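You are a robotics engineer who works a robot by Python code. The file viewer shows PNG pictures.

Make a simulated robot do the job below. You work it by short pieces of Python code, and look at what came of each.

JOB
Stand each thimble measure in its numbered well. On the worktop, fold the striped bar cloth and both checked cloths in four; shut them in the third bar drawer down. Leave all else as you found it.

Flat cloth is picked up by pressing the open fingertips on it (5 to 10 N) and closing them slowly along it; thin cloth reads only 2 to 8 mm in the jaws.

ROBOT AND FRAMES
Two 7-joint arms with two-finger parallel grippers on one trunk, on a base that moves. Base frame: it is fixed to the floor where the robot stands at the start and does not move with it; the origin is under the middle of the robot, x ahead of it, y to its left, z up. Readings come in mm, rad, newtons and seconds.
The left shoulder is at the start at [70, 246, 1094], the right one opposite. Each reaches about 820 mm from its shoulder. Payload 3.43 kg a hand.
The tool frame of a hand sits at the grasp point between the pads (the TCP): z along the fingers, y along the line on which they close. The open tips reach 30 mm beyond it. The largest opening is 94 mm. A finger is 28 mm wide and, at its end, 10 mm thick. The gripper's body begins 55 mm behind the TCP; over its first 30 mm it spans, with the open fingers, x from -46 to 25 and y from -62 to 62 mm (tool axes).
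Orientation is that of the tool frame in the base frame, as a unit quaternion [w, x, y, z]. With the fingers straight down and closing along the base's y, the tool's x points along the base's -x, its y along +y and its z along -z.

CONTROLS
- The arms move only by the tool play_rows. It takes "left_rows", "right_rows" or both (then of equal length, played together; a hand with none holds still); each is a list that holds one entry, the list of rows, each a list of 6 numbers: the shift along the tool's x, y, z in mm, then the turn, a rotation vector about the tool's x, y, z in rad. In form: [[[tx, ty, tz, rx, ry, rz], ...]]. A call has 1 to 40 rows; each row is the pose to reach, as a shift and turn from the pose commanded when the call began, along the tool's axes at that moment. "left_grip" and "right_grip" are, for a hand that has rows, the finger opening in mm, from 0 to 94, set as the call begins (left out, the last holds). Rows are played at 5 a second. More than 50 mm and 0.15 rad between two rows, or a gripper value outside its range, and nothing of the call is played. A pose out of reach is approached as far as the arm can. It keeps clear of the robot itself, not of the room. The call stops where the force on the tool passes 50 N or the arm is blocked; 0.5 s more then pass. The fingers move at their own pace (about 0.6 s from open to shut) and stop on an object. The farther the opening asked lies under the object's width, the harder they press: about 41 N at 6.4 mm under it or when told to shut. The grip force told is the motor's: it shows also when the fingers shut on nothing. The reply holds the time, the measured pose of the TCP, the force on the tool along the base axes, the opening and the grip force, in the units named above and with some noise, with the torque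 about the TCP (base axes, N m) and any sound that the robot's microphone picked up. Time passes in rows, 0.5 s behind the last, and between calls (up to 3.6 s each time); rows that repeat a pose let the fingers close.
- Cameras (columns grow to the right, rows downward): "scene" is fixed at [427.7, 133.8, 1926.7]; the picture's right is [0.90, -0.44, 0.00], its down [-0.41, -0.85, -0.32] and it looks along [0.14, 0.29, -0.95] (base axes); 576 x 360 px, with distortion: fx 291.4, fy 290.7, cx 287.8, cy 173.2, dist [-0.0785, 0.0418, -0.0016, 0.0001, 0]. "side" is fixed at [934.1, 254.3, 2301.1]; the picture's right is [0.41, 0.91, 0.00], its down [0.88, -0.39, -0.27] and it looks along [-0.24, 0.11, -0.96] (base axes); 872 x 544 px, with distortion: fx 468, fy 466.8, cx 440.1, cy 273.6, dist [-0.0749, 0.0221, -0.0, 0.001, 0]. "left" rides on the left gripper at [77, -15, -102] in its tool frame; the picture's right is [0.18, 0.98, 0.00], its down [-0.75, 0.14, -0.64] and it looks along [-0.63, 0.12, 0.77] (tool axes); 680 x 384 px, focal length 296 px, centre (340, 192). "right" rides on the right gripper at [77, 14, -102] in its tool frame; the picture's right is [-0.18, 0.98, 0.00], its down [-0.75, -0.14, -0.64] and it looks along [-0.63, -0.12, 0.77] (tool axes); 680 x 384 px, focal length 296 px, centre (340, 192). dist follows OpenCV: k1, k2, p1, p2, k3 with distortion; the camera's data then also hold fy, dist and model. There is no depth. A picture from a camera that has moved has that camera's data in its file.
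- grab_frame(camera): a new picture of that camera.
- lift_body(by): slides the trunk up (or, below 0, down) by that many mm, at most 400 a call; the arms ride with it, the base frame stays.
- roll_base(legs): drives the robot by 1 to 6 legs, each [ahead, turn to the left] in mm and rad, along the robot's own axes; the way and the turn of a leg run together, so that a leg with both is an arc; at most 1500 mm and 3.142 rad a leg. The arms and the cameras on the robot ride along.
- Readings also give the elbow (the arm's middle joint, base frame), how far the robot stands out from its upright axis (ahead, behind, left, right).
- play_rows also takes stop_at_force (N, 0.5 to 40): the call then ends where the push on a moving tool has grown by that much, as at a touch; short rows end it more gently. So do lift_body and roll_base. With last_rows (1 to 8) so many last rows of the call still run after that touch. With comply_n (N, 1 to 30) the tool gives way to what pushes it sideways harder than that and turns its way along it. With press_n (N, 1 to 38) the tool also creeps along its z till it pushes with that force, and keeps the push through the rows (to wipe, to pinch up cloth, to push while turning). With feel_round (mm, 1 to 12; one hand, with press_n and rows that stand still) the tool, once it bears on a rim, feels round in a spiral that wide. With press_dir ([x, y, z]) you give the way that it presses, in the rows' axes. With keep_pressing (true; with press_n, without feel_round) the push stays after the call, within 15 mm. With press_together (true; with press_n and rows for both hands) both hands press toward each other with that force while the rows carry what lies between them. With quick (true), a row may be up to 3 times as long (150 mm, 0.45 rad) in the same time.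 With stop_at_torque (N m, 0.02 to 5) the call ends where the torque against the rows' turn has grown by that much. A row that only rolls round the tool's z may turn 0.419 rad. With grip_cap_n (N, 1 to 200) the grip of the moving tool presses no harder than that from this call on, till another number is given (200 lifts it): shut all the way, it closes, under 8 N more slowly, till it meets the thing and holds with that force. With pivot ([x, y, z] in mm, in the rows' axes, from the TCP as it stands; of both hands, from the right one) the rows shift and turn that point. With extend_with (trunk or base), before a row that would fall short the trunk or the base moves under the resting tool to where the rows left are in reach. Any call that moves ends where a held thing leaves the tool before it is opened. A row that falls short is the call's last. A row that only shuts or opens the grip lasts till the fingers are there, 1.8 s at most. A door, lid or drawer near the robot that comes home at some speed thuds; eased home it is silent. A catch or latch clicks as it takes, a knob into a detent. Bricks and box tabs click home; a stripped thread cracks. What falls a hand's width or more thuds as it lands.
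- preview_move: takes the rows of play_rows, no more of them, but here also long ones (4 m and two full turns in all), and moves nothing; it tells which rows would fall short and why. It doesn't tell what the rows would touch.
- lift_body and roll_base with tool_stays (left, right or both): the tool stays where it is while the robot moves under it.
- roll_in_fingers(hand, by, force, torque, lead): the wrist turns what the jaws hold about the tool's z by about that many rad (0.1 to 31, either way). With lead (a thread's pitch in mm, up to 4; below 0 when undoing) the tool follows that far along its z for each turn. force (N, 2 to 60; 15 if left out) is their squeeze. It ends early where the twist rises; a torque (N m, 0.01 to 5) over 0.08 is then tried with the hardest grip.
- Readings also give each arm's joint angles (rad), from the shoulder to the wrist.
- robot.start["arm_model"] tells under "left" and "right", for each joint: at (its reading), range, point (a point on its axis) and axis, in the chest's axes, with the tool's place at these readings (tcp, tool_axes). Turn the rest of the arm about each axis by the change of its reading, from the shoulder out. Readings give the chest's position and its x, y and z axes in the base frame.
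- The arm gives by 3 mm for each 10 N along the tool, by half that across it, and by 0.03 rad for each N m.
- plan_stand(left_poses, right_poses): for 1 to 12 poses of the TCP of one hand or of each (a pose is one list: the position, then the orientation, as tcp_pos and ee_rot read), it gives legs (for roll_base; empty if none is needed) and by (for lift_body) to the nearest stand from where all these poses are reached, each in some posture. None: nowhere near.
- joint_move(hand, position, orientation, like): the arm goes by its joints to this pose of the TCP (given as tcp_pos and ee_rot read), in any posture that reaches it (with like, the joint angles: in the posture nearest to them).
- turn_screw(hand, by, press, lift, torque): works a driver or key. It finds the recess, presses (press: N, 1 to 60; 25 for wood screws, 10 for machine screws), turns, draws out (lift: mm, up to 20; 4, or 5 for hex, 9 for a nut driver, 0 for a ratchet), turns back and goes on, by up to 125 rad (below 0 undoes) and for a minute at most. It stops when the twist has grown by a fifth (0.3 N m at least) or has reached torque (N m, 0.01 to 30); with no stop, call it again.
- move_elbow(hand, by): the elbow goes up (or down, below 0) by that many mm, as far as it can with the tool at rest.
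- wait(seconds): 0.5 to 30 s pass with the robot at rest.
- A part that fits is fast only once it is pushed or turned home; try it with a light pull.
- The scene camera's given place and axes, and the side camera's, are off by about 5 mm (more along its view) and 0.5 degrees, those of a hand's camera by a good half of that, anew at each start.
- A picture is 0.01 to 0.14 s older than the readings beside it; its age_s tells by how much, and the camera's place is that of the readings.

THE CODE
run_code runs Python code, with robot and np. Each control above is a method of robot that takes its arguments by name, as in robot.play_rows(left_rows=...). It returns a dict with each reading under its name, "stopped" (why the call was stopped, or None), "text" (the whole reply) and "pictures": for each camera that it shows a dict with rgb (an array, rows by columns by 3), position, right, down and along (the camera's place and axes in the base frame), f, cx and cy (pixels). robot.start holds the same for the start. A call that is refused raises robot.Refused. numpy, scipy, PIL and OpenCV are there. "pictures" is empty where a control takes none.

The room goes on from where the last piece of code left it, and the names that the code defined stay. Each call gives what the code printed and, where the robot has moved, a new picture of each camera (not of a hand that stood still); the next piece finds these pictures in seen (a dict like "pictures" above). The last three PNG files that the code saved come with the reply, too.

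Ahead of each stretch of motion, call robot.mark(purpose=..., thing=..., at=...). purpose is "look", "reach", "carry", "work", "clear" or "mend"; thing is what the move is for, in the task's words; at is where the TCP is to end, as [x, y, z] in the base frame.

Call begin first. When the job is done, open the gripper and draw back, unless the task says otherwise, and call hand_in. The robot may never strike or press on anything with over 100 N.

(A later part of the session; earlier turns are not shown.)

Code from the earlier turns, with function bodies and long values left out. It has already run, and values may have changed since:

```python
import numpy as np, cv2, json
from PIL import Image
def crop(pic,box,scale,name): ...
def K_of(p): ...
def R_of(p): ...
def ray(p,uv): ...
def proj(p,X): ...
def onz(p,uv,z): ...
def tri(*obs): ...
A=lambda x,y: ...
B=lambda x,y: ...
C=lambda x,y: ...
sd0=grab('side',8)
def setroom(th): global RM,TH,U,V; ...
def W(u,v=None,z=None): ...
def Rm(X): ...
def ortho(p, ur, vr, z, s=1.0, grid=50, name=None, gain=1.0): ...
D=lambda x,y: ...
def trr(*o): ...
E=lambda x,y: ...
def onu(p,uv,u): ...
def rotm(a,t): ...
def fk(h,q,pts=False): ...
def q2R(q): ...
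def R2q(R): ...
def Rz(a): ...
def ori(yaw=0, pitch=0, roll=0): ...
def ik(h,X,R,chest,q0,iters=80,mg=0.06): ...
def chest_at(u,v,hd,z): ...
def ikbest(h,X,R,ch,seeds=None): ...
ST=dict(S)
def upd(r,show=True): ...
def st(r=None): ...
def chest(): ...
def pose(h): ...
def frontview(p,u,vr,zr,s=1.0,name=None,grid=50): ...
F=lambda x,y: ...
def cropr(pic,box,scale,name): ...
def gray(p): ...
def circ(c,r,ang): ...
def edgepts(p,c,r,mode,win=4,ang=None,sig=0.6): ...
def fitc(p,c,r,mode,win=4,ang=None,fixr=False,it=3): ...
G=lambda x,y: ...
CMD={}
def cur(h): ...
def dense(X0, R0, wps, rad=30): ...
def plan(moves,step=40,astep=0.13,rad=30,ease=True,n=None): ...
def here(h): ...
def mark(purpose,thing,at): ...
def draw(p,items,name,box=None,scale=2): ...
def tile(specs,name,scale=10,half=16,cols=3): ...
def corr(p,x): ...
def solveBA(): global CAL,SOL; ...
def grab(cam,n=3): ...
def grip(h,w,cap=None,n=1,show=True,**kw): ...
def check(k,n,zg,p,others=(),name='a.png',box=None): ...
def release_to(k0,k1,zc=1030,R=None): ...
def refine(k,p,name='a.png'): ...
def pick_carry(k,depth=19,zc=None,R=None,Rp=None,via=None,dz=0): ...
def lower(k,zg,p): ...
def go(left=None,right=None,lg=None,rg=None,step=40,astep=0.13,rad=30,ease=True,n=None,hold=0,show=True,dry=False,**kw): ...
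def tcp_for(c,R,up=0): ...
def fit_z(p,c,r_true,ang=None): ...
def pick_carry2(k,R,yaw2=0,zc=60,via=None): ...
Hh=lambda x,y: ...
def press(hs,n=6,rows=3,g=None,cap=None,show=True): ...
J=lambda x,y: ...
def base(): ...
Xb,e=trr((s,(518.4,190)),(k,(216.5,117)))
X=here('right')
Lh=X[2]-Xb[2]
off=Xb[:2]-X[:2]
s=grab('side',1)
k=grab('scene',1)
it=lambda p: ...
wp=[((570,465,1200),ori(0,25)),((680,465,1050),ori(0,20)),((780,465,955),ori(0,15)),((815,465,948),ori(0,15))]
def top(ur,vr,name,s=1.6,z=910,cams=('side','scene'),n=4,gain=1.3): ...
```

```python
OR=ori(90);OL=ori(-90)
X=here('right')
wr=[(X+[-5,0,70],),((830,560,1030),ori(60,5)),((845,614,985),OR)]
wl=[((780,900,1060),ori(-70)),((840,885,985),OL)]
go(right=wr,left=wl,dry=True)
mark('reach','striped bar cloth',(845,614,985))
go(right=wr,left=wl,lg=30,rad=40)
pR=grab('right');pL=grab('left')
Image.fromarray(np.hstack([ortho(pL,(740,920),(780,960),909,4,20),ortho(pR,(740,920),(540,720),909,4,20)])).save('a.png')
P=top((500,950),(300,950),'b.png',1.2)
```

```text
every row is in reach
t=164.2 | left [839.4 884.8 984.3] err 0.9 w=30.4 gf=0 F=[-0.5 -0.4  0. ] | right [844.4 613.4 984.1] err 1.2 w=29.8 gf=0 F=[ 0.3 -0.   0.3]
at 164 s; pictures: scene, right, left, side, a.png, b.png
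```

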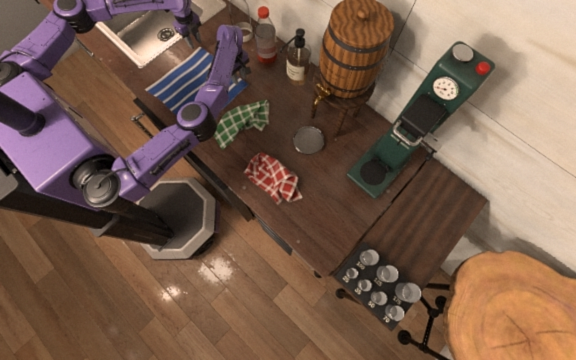

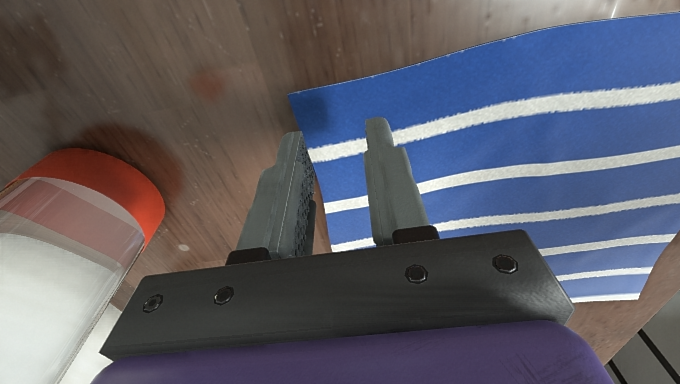

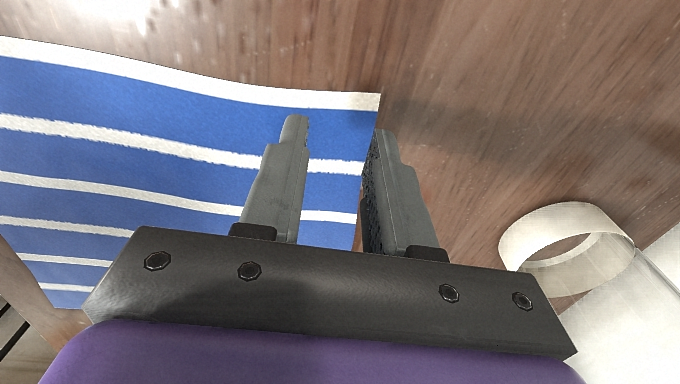

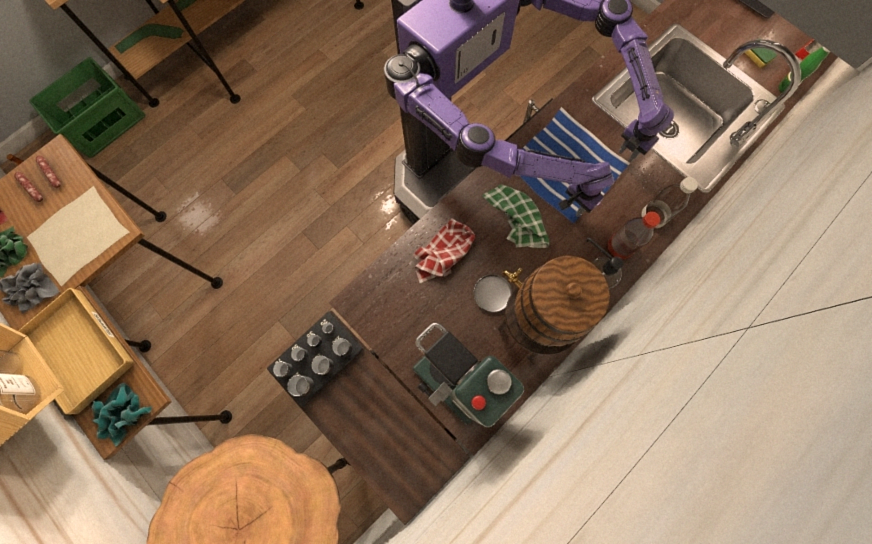

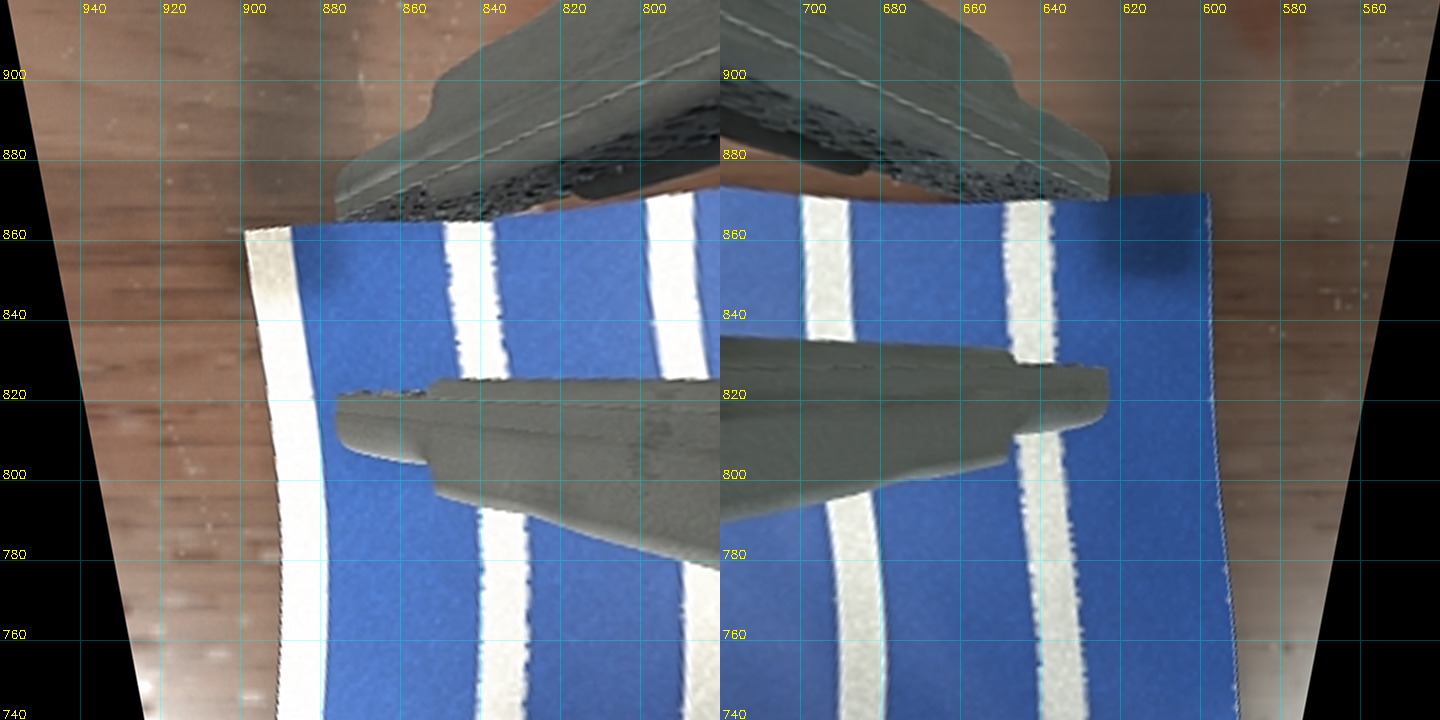

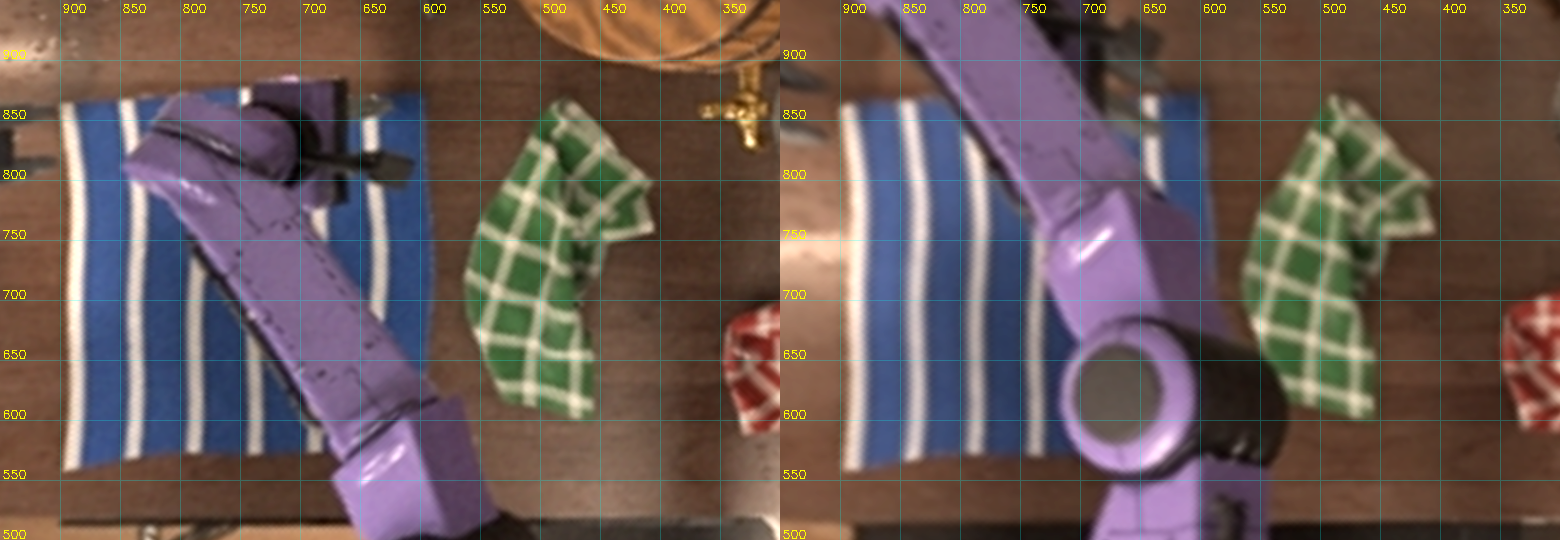

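```python
mark('reach','striped bar cloth',(849,613,940))
go(right=[((849,613,944),OR)],left=[((841,882,944),OL)],step=22)
press(['left','right'],6,4)
r=press(['left','right'],6,4,g=0,cap=25)
def both(name,box=(220,40,460,250),sc=3):
    a=grab('left',2);b=grab('right',2)
    Image.fromarray(np.hstack([np.array(Image.fromarray(q['rgb']).crop(box).resize((int((box[2]-box[0])*sc),int((box[3]-box[1])*sc)),Image.BICUBIC).rotate(180)) for q in (a,b)])).save(name);return a,b
both('a.png');
```

```text
t=165.3 | left [840.9 882.8 943.9] err 0.8 w=30.4 gf=0 F=[-0.1 -0.5  0. ] | right [848.5 612.  943.1] err 1.4 w=29.8 gf=0 F=[ 0.7 -0.2  0.3] 
press left t=166.4 None [840.3 882.5 941.3] w 30.4 gf 0.1 F [0.9 0.4 7.4]
press right t=166.4 None [848.3 612.2 941.8] w 29.8 gf 0.0 F [1.4 0.1 6.2]
press left t=168.6 None [840.  882.6 941.3] w 2.2 gf 25.8 F [-0.  -1.3  7. ]
press right t=168.6 None [847.7 612.3 941.8] w 2.2 gf 25.3 F [1.5 0.5 5.6]
at 169 s; pictures: scene, right, left, side, a.png
```

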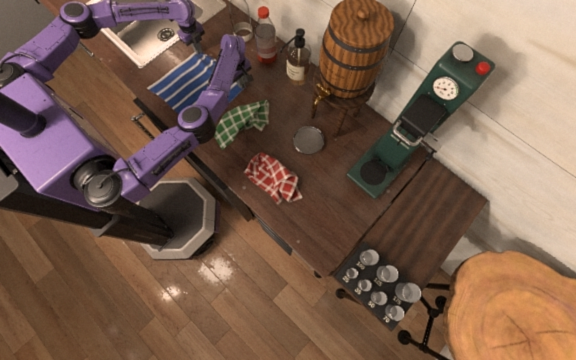

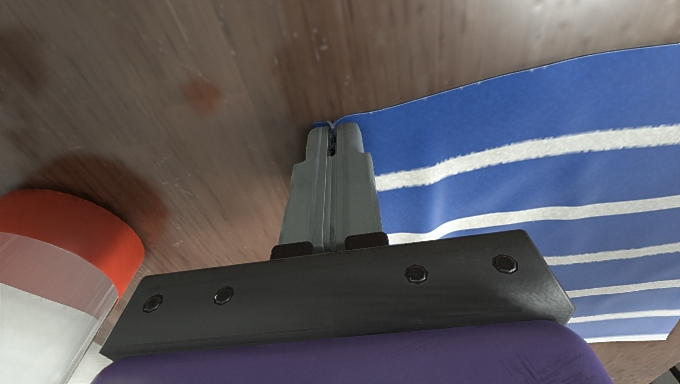

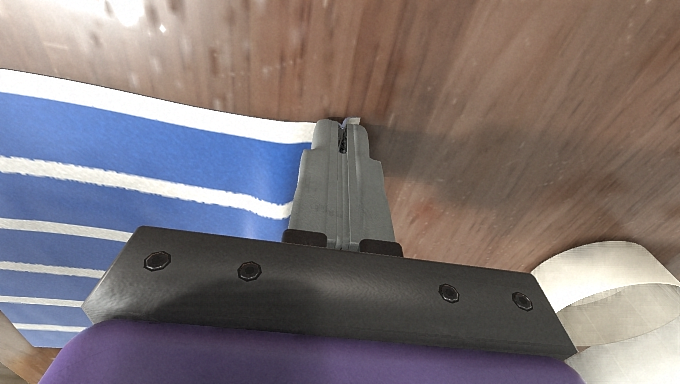

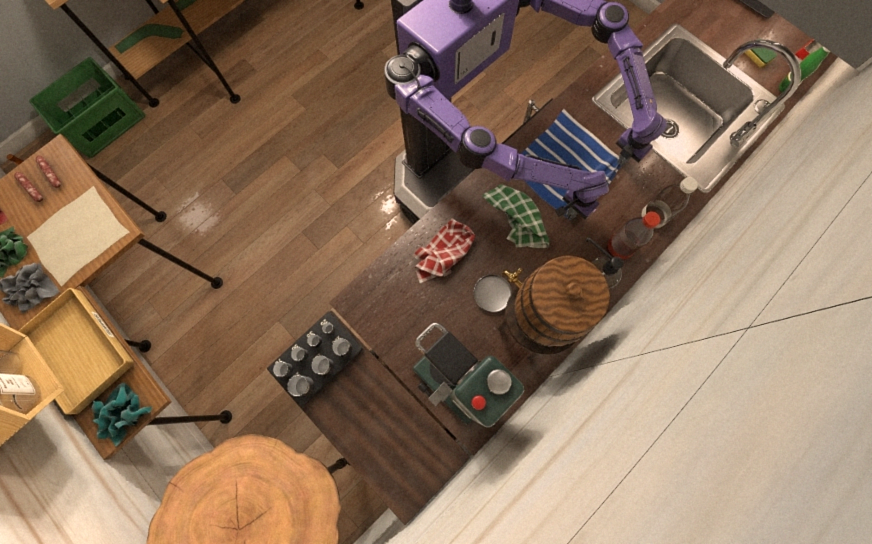

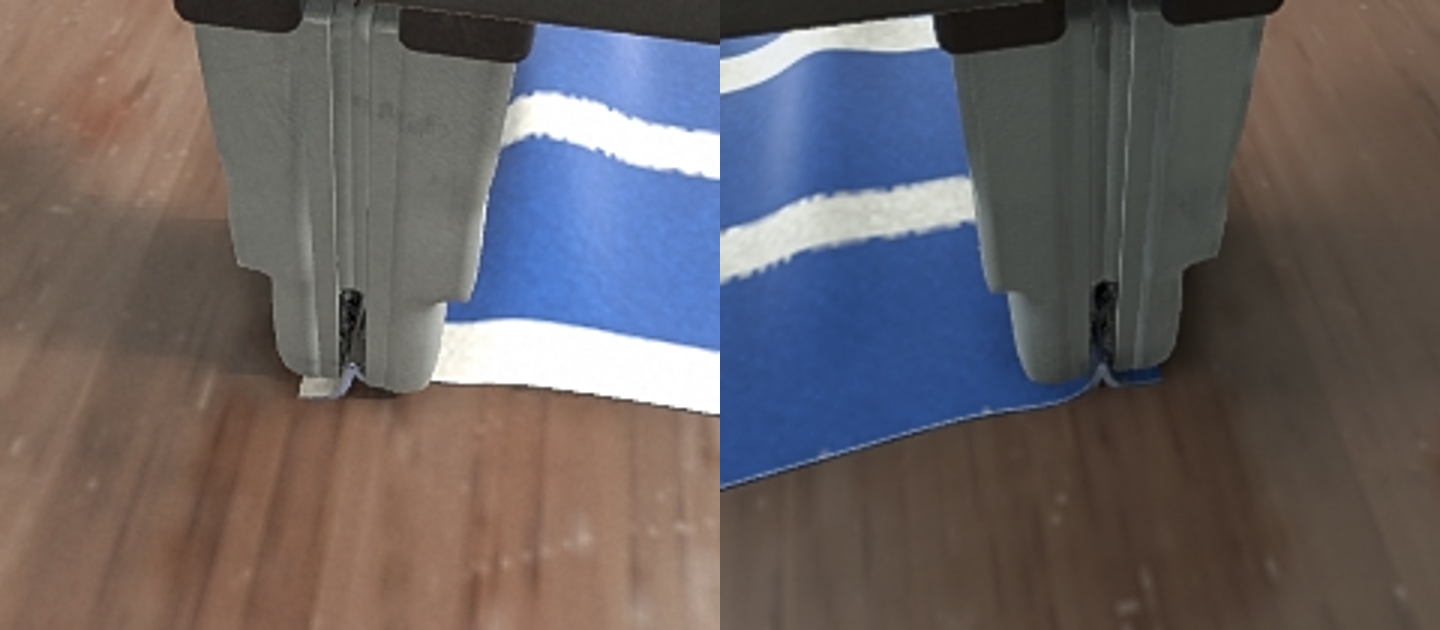

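```python
P=top((520,920),(560,940),'a.png',2.0)
```

```text
at 169 s; pictures: a.png
```

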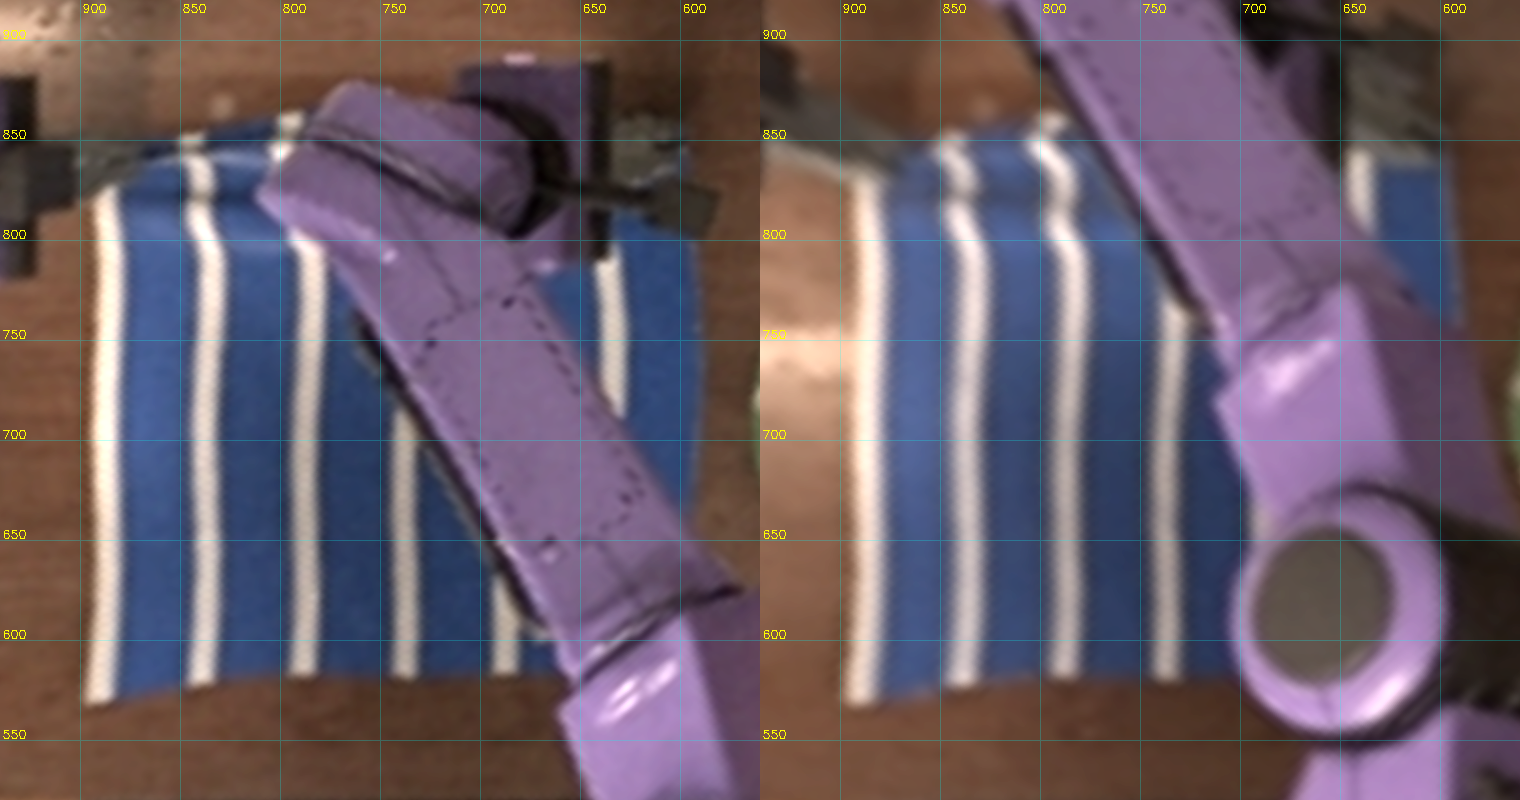

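```python
def arc(p0,p1,h,z0=941.5,z1=955,R=None):
    p0=np.array(p0,float);p1=np.array(p1,float)
    f=lambda t,z:(np.r_[p0+(p1-p0)*t,z],)
    return [f(0.04,z0+0.22*h),f(0.42,z0+h),f(0.58,z0+h*0.97),f(0.95,z1+12),f(1,z1)]
wl=arc((840,882.5),(604,881),104);wr=arc((848,612.3),(613,611),104)
go(right=wr,left=wl,dry=True)
mark('work','striped bar cloth',(613,611,955))
go(right=wr,left=wl,step=22,rad=25)
both('a.png',(100,0,580,250),1.6);P=top((520,920),(560,940),'b.png',2.0)
```

```text
every row is in reach
t=172.4 | left [603.7 881.3 951.7] err 3.3 w=2.2 gf=26 F=[ 0.2 -0.9 -0.5] | right [612.7 610.6 953.1] err 2.0 w=2.2 gf=26 F=[0.1 0.9 0.5]
at 172 s; pictures: scene, right, left, side, a.png, b.png
```

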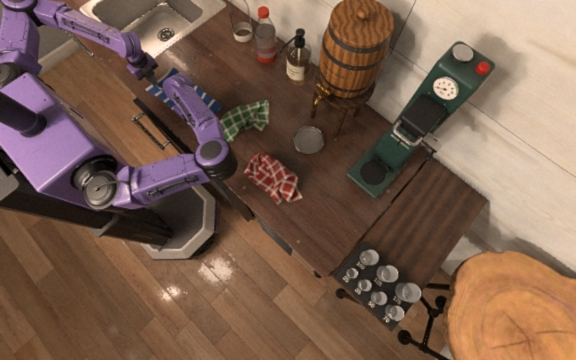

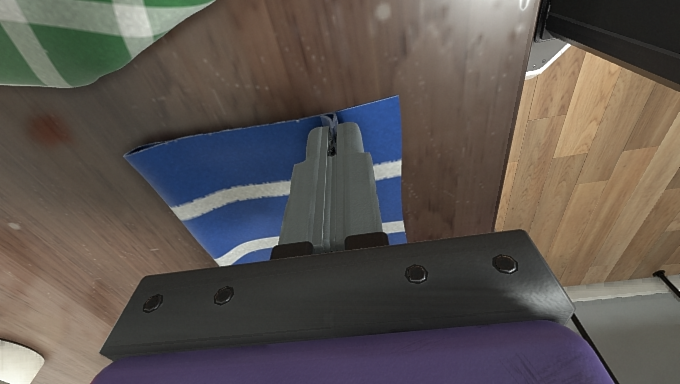

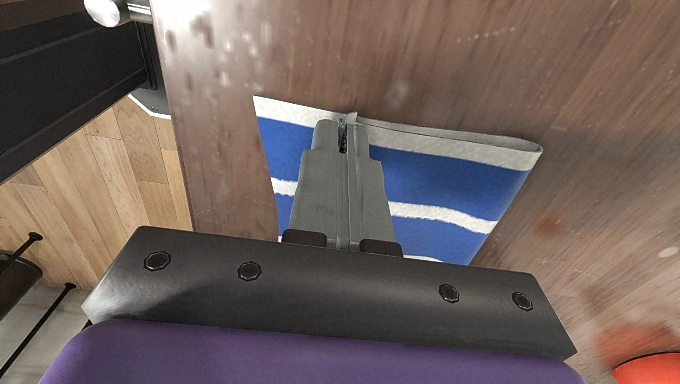

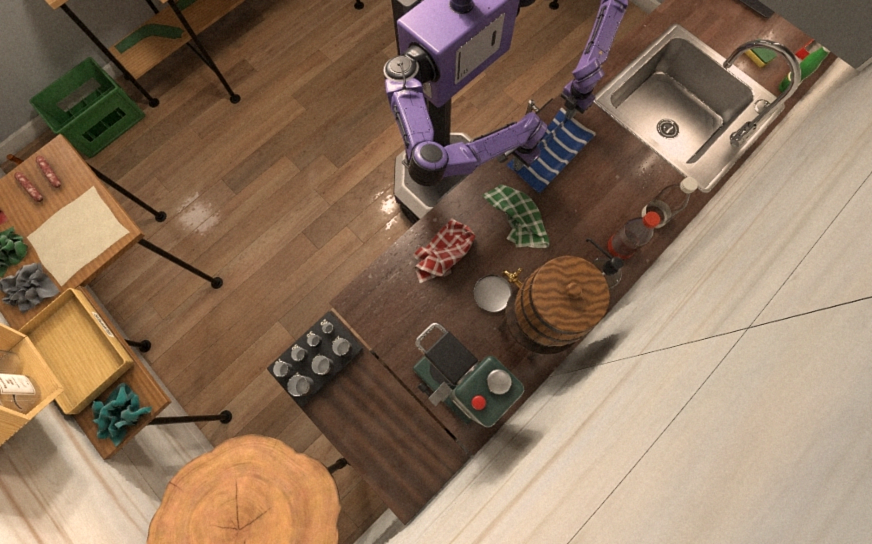

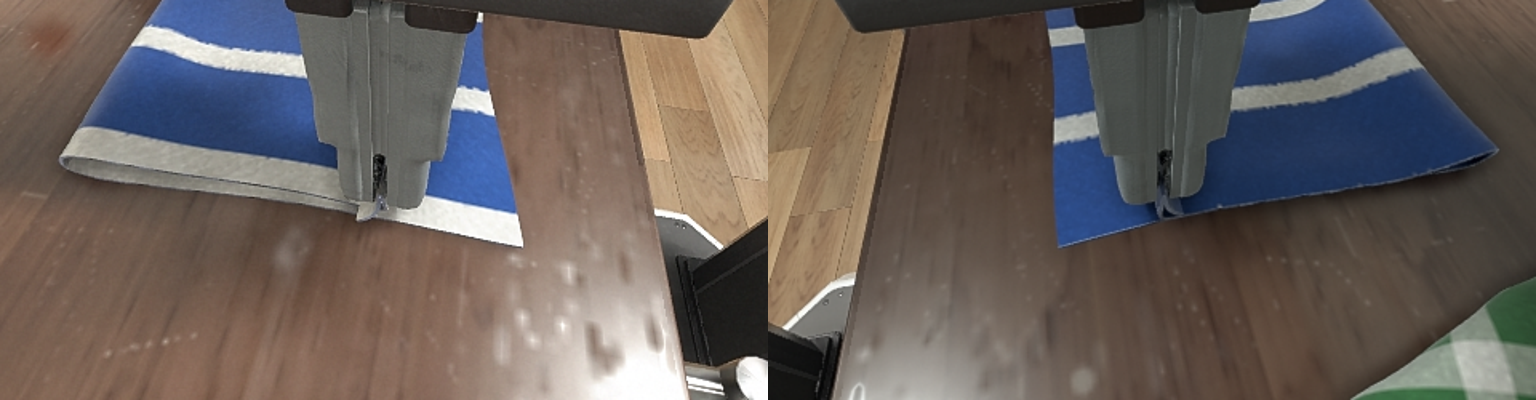

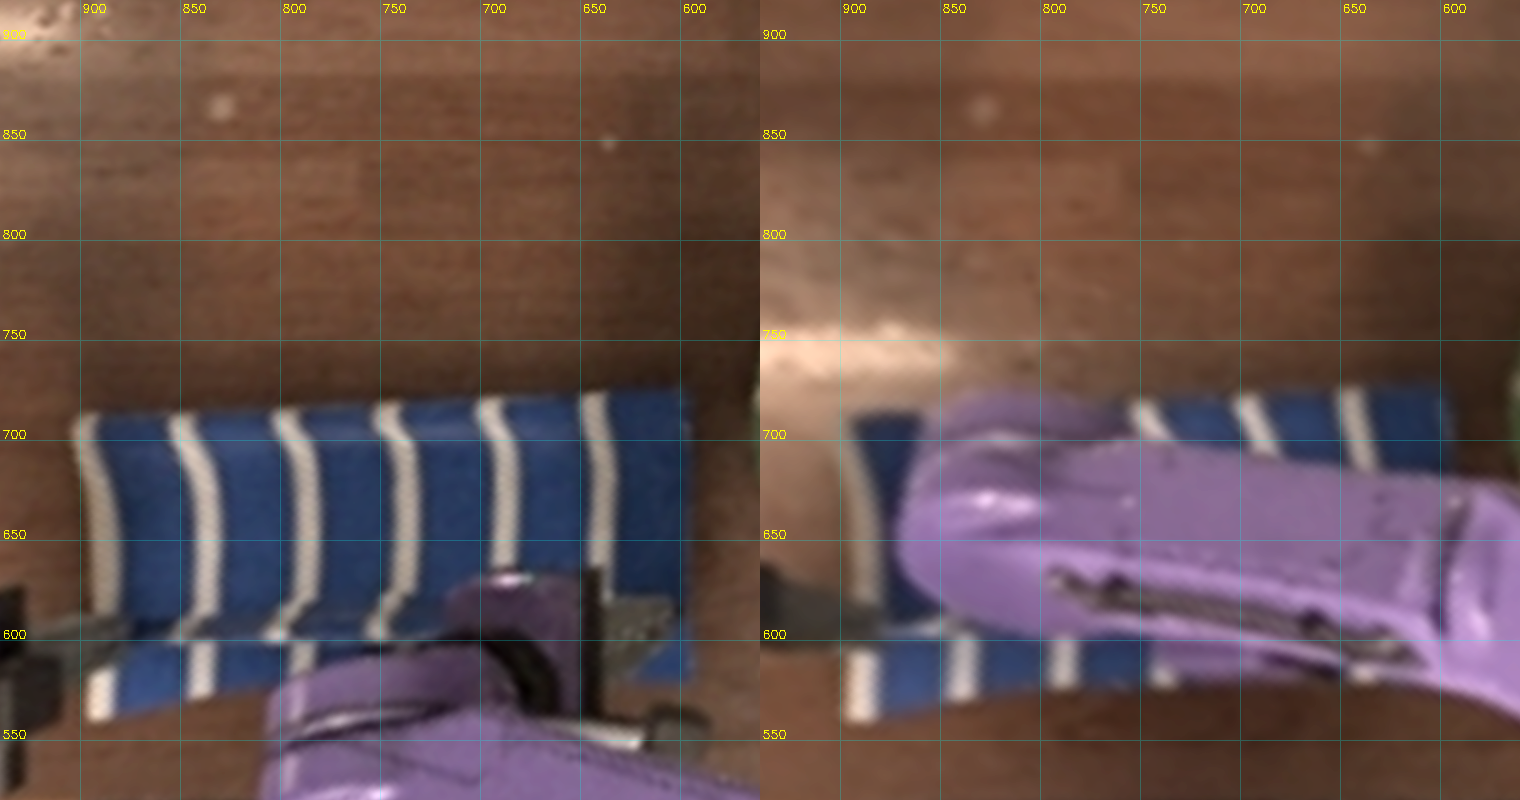

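```python
CMD['left']=(pose('left')[0],OL);CMD['right']=(pose('right')[0],OR)
go(right=[((612,611,953),)],left=[((595,881,953),)],step=10,ease=False)
mark('clear','striped bar cloth',(612,611,953))
go(right=[((612,611,953),)],left=[((595,881,953),)],lg=40,rg=40,hold=1)
both('a.png',(180,20,500,250),2.4);P=top((520,800),(560,940),'b.png',2.0)
```

```text
t=173.1 | left [594.7 881.4 953. ] err 0.5 w=2.2 gf=26 F=[ 0.1 -2.2 -0.4] | right [611.9 611.5 952.9] err 0.5 w=2.2 gf=25 F=[0.1 0.8 0.7] 
t=173.8 | left [595.  881.5 952.8] err 0.6 w=40.3 gf=0 F=[ 0.3 -1.5 -0.6] | right [612.2 611.5 952.7] err 0.6 w=40.3 gf=0 F=[0.5 0.4 0.8]
at 174 s; pictures: scene, right, left, side, a.png, b.png
```

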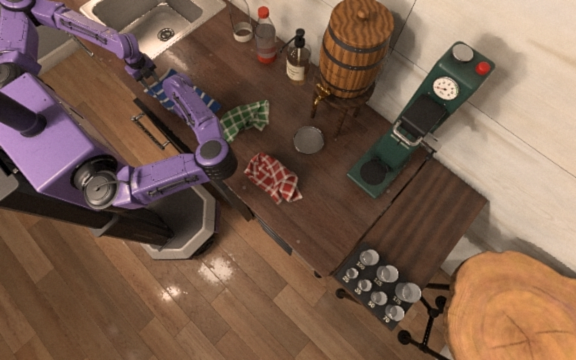

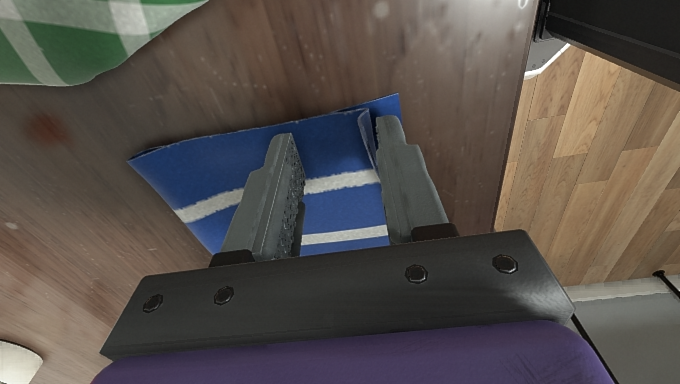

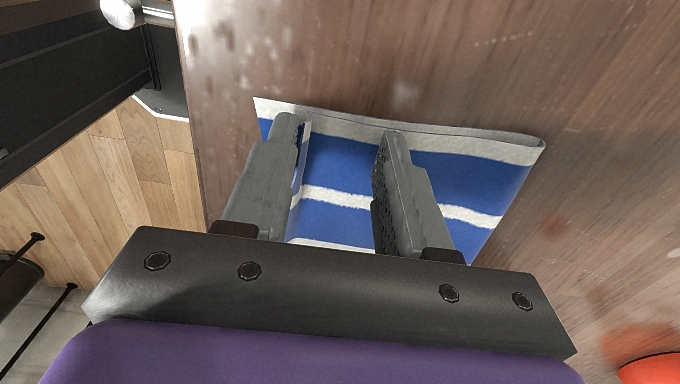

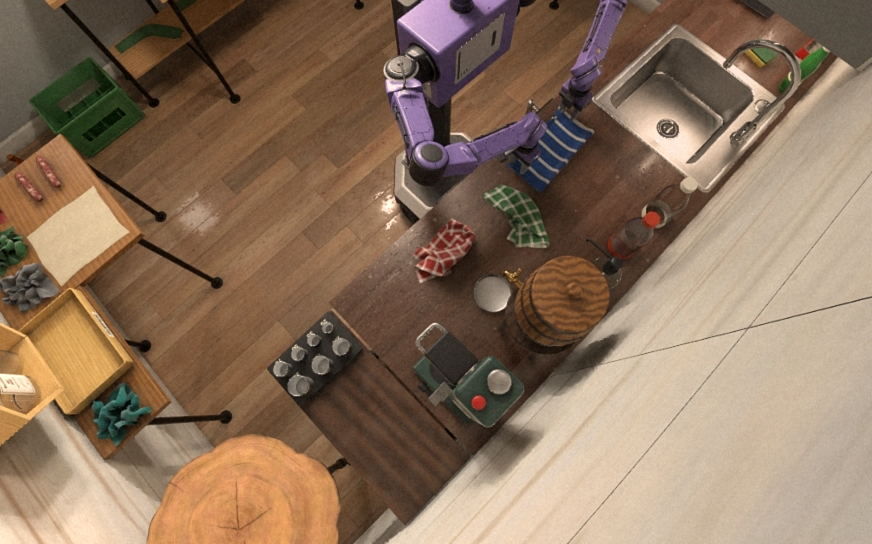

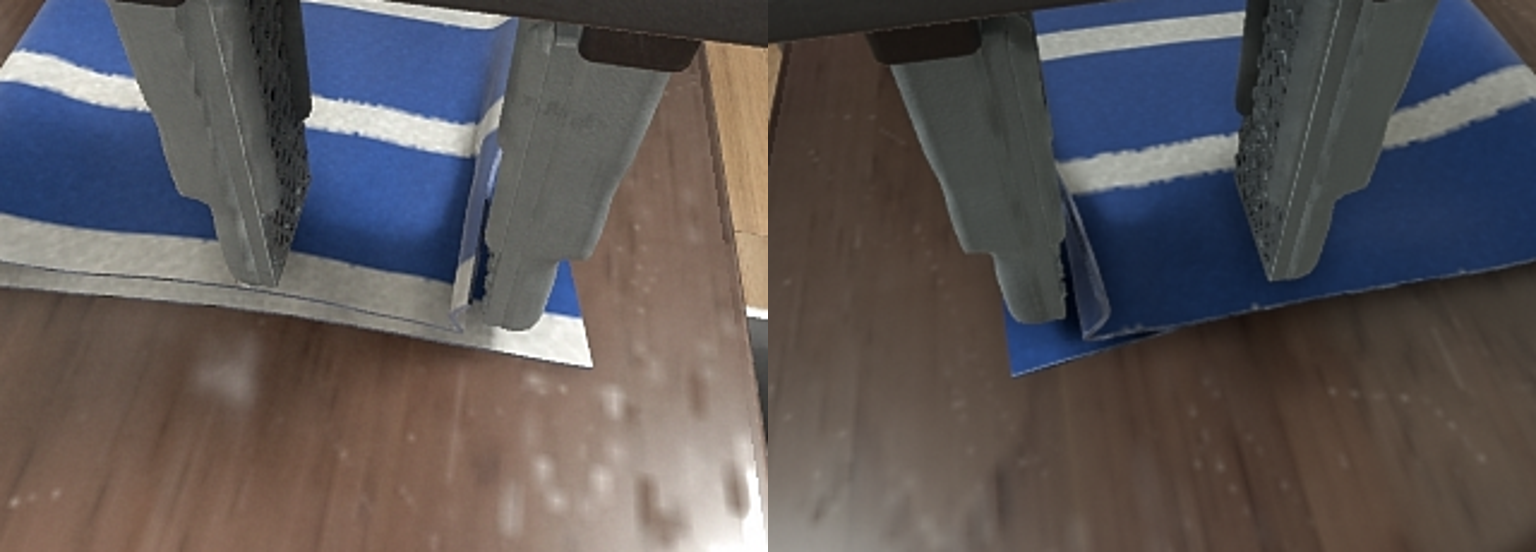

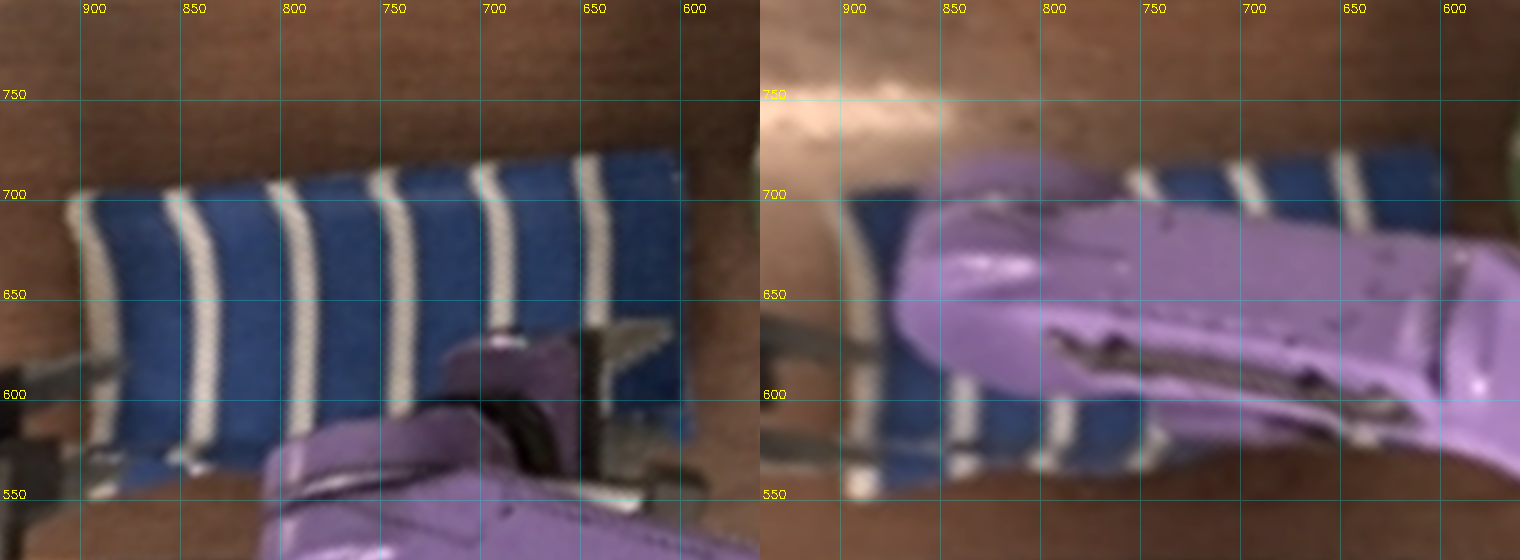

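```python
wl=[((575,881,962),),((565,885,1010),),((600,960,1060),ori(-70))]
wr=[((592,611,962),),((585,611,1010),ori(80)),((648,622,1000),ori(0))]
go(right=wr,left=wl,dry=True)
mark('reach','striped bar cloth',(648,622,1000))
go(right=wr,left=wl,rad=15,step=25)
pR=grab('right');pL=grab('left')
Image.fromarray(np.hstack([ortho(q,(520,760),(560,940),913,2,20) for q in (pL,pR)])).save('a.png')
```

```text
every row is in reach
t=177.5 | left [ 599.3  959.7 1060.1] err 0.8 w=40.3 gf=0 F=[-0.2 -1.6 -0.3] | right [648.3 621.7 999.9] err 0.5 w=40.3 gf=0 F=[-0.2  0.1  0.4]
at 178 s; pictures: scene, right, left, side, a.png
```

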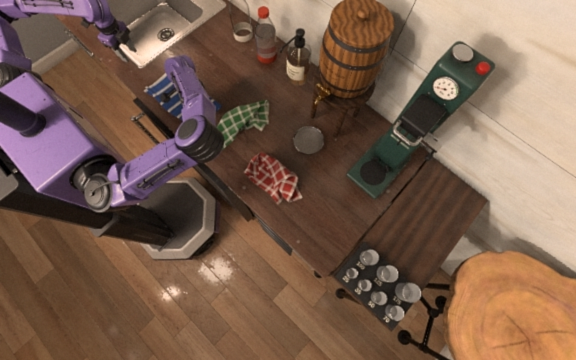

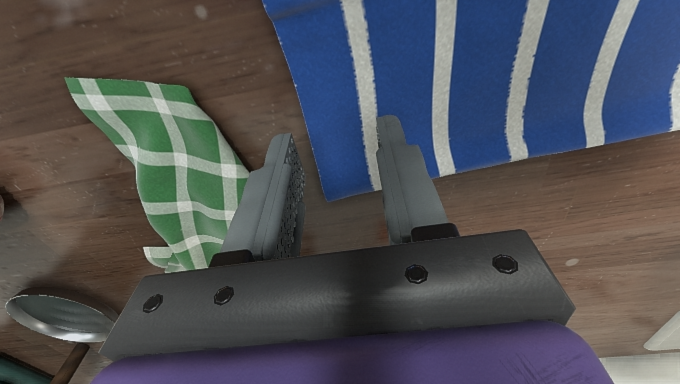

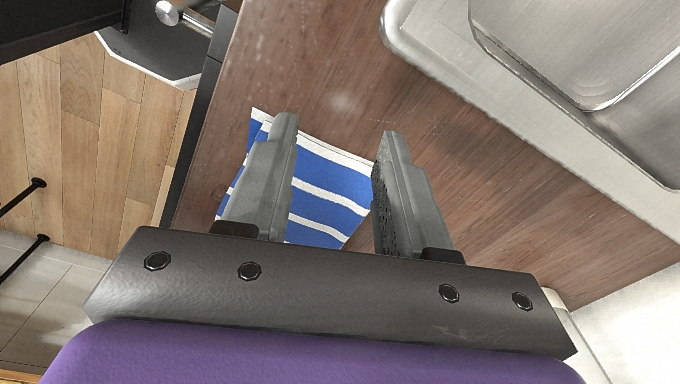

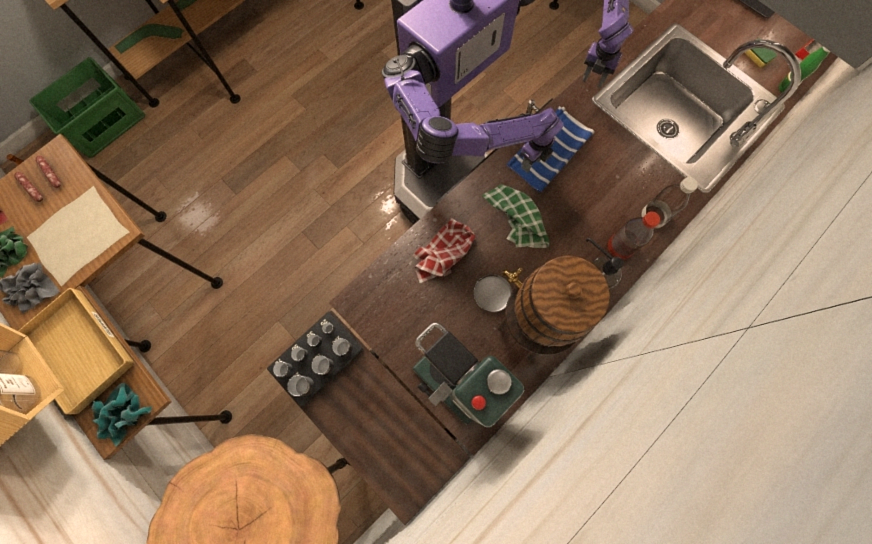

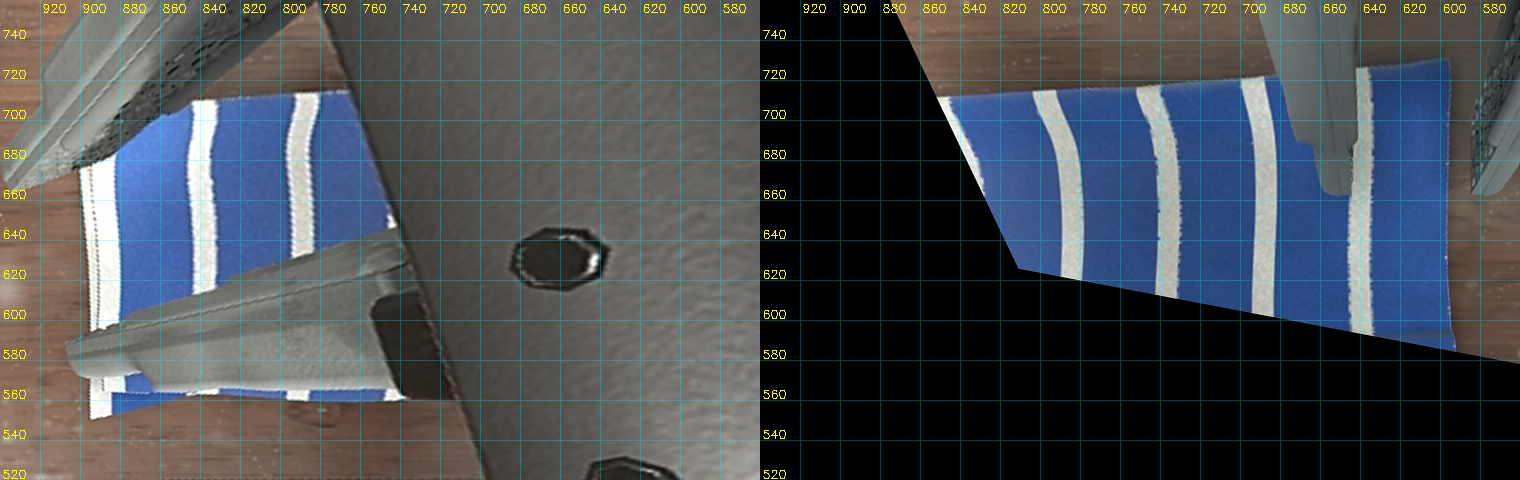

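```python
P=top((520,760),(560,940),'a.png',2.0,z=913,n=6)
cropr(pL,(200,90,400,260),5,'b.png')
```

```text
at 178 s; pictures: a.png, b.png
```

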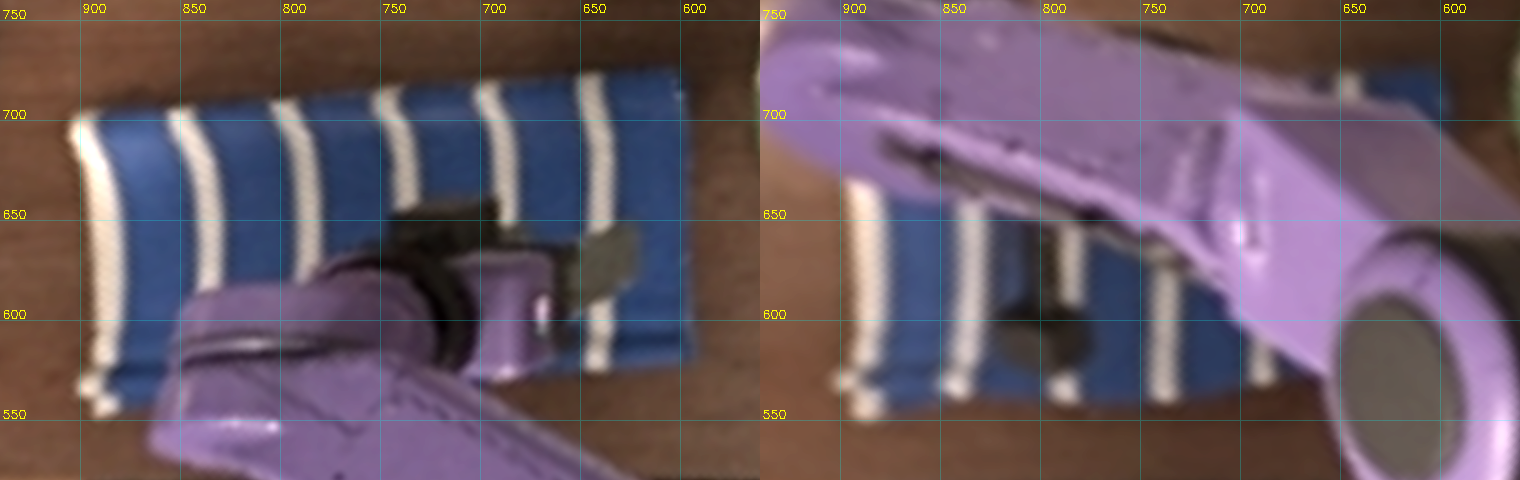

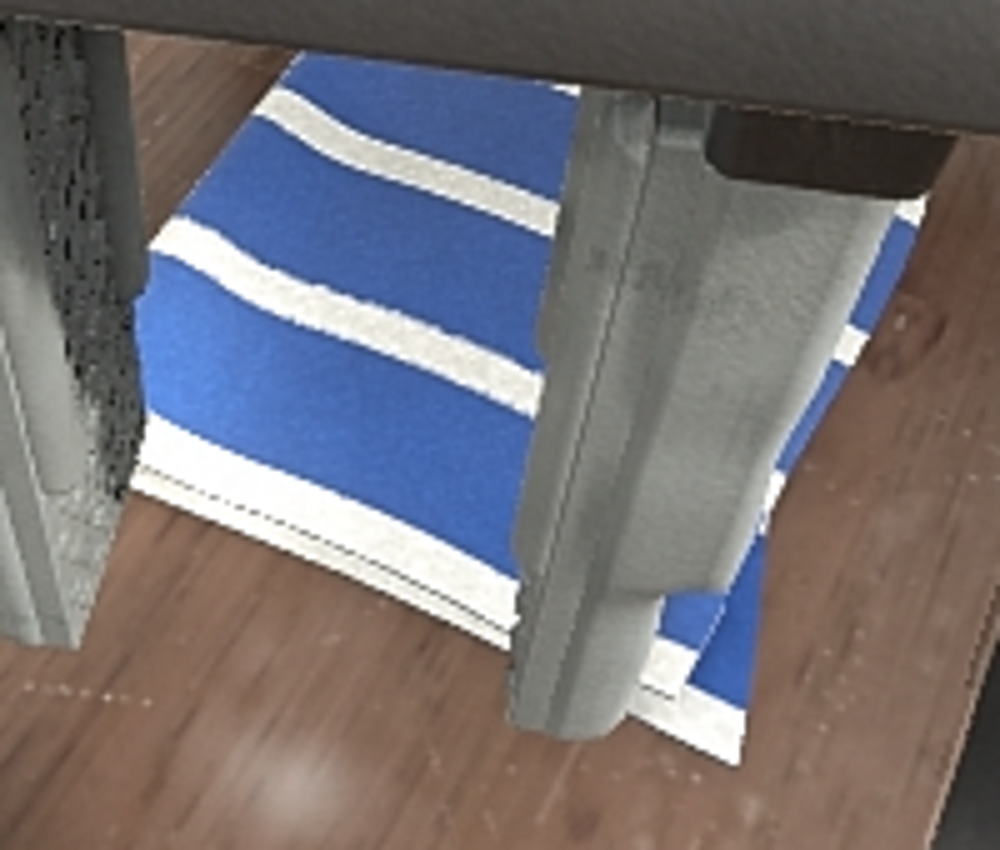

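```python
mark('reach','striped bar cloth',(653,621,945))
go(right=[((653,621,949),ori(4))],rg=34,step=22)
press(['right'],8,4)
r=press(['right'],8,4,g=0,cap=25)
pR=grab('right');cropr(pR,(160,0,520,250),4,'b.png')
P=top((520,760),(560,940),'a.png',2.0,z=913,n=3)
```

```text
t=179.0 | right [653.1 620.5 948.8] err 0.5 w=34.2 gf=0 F=[-0.1  0.3  0.6] 
press right t=180.1 None [652.8 621.2 942.3] w 34.6 gf 0.3 F [ 0.7 -1.2  8.9]
press right t=182.0 None [652.8 621.5 942.3] w 7.0 gf 27.8 F [ 0.2 -1.   8. ]
at 182 s; pictures: scene, right, side, b.png, a.png
```

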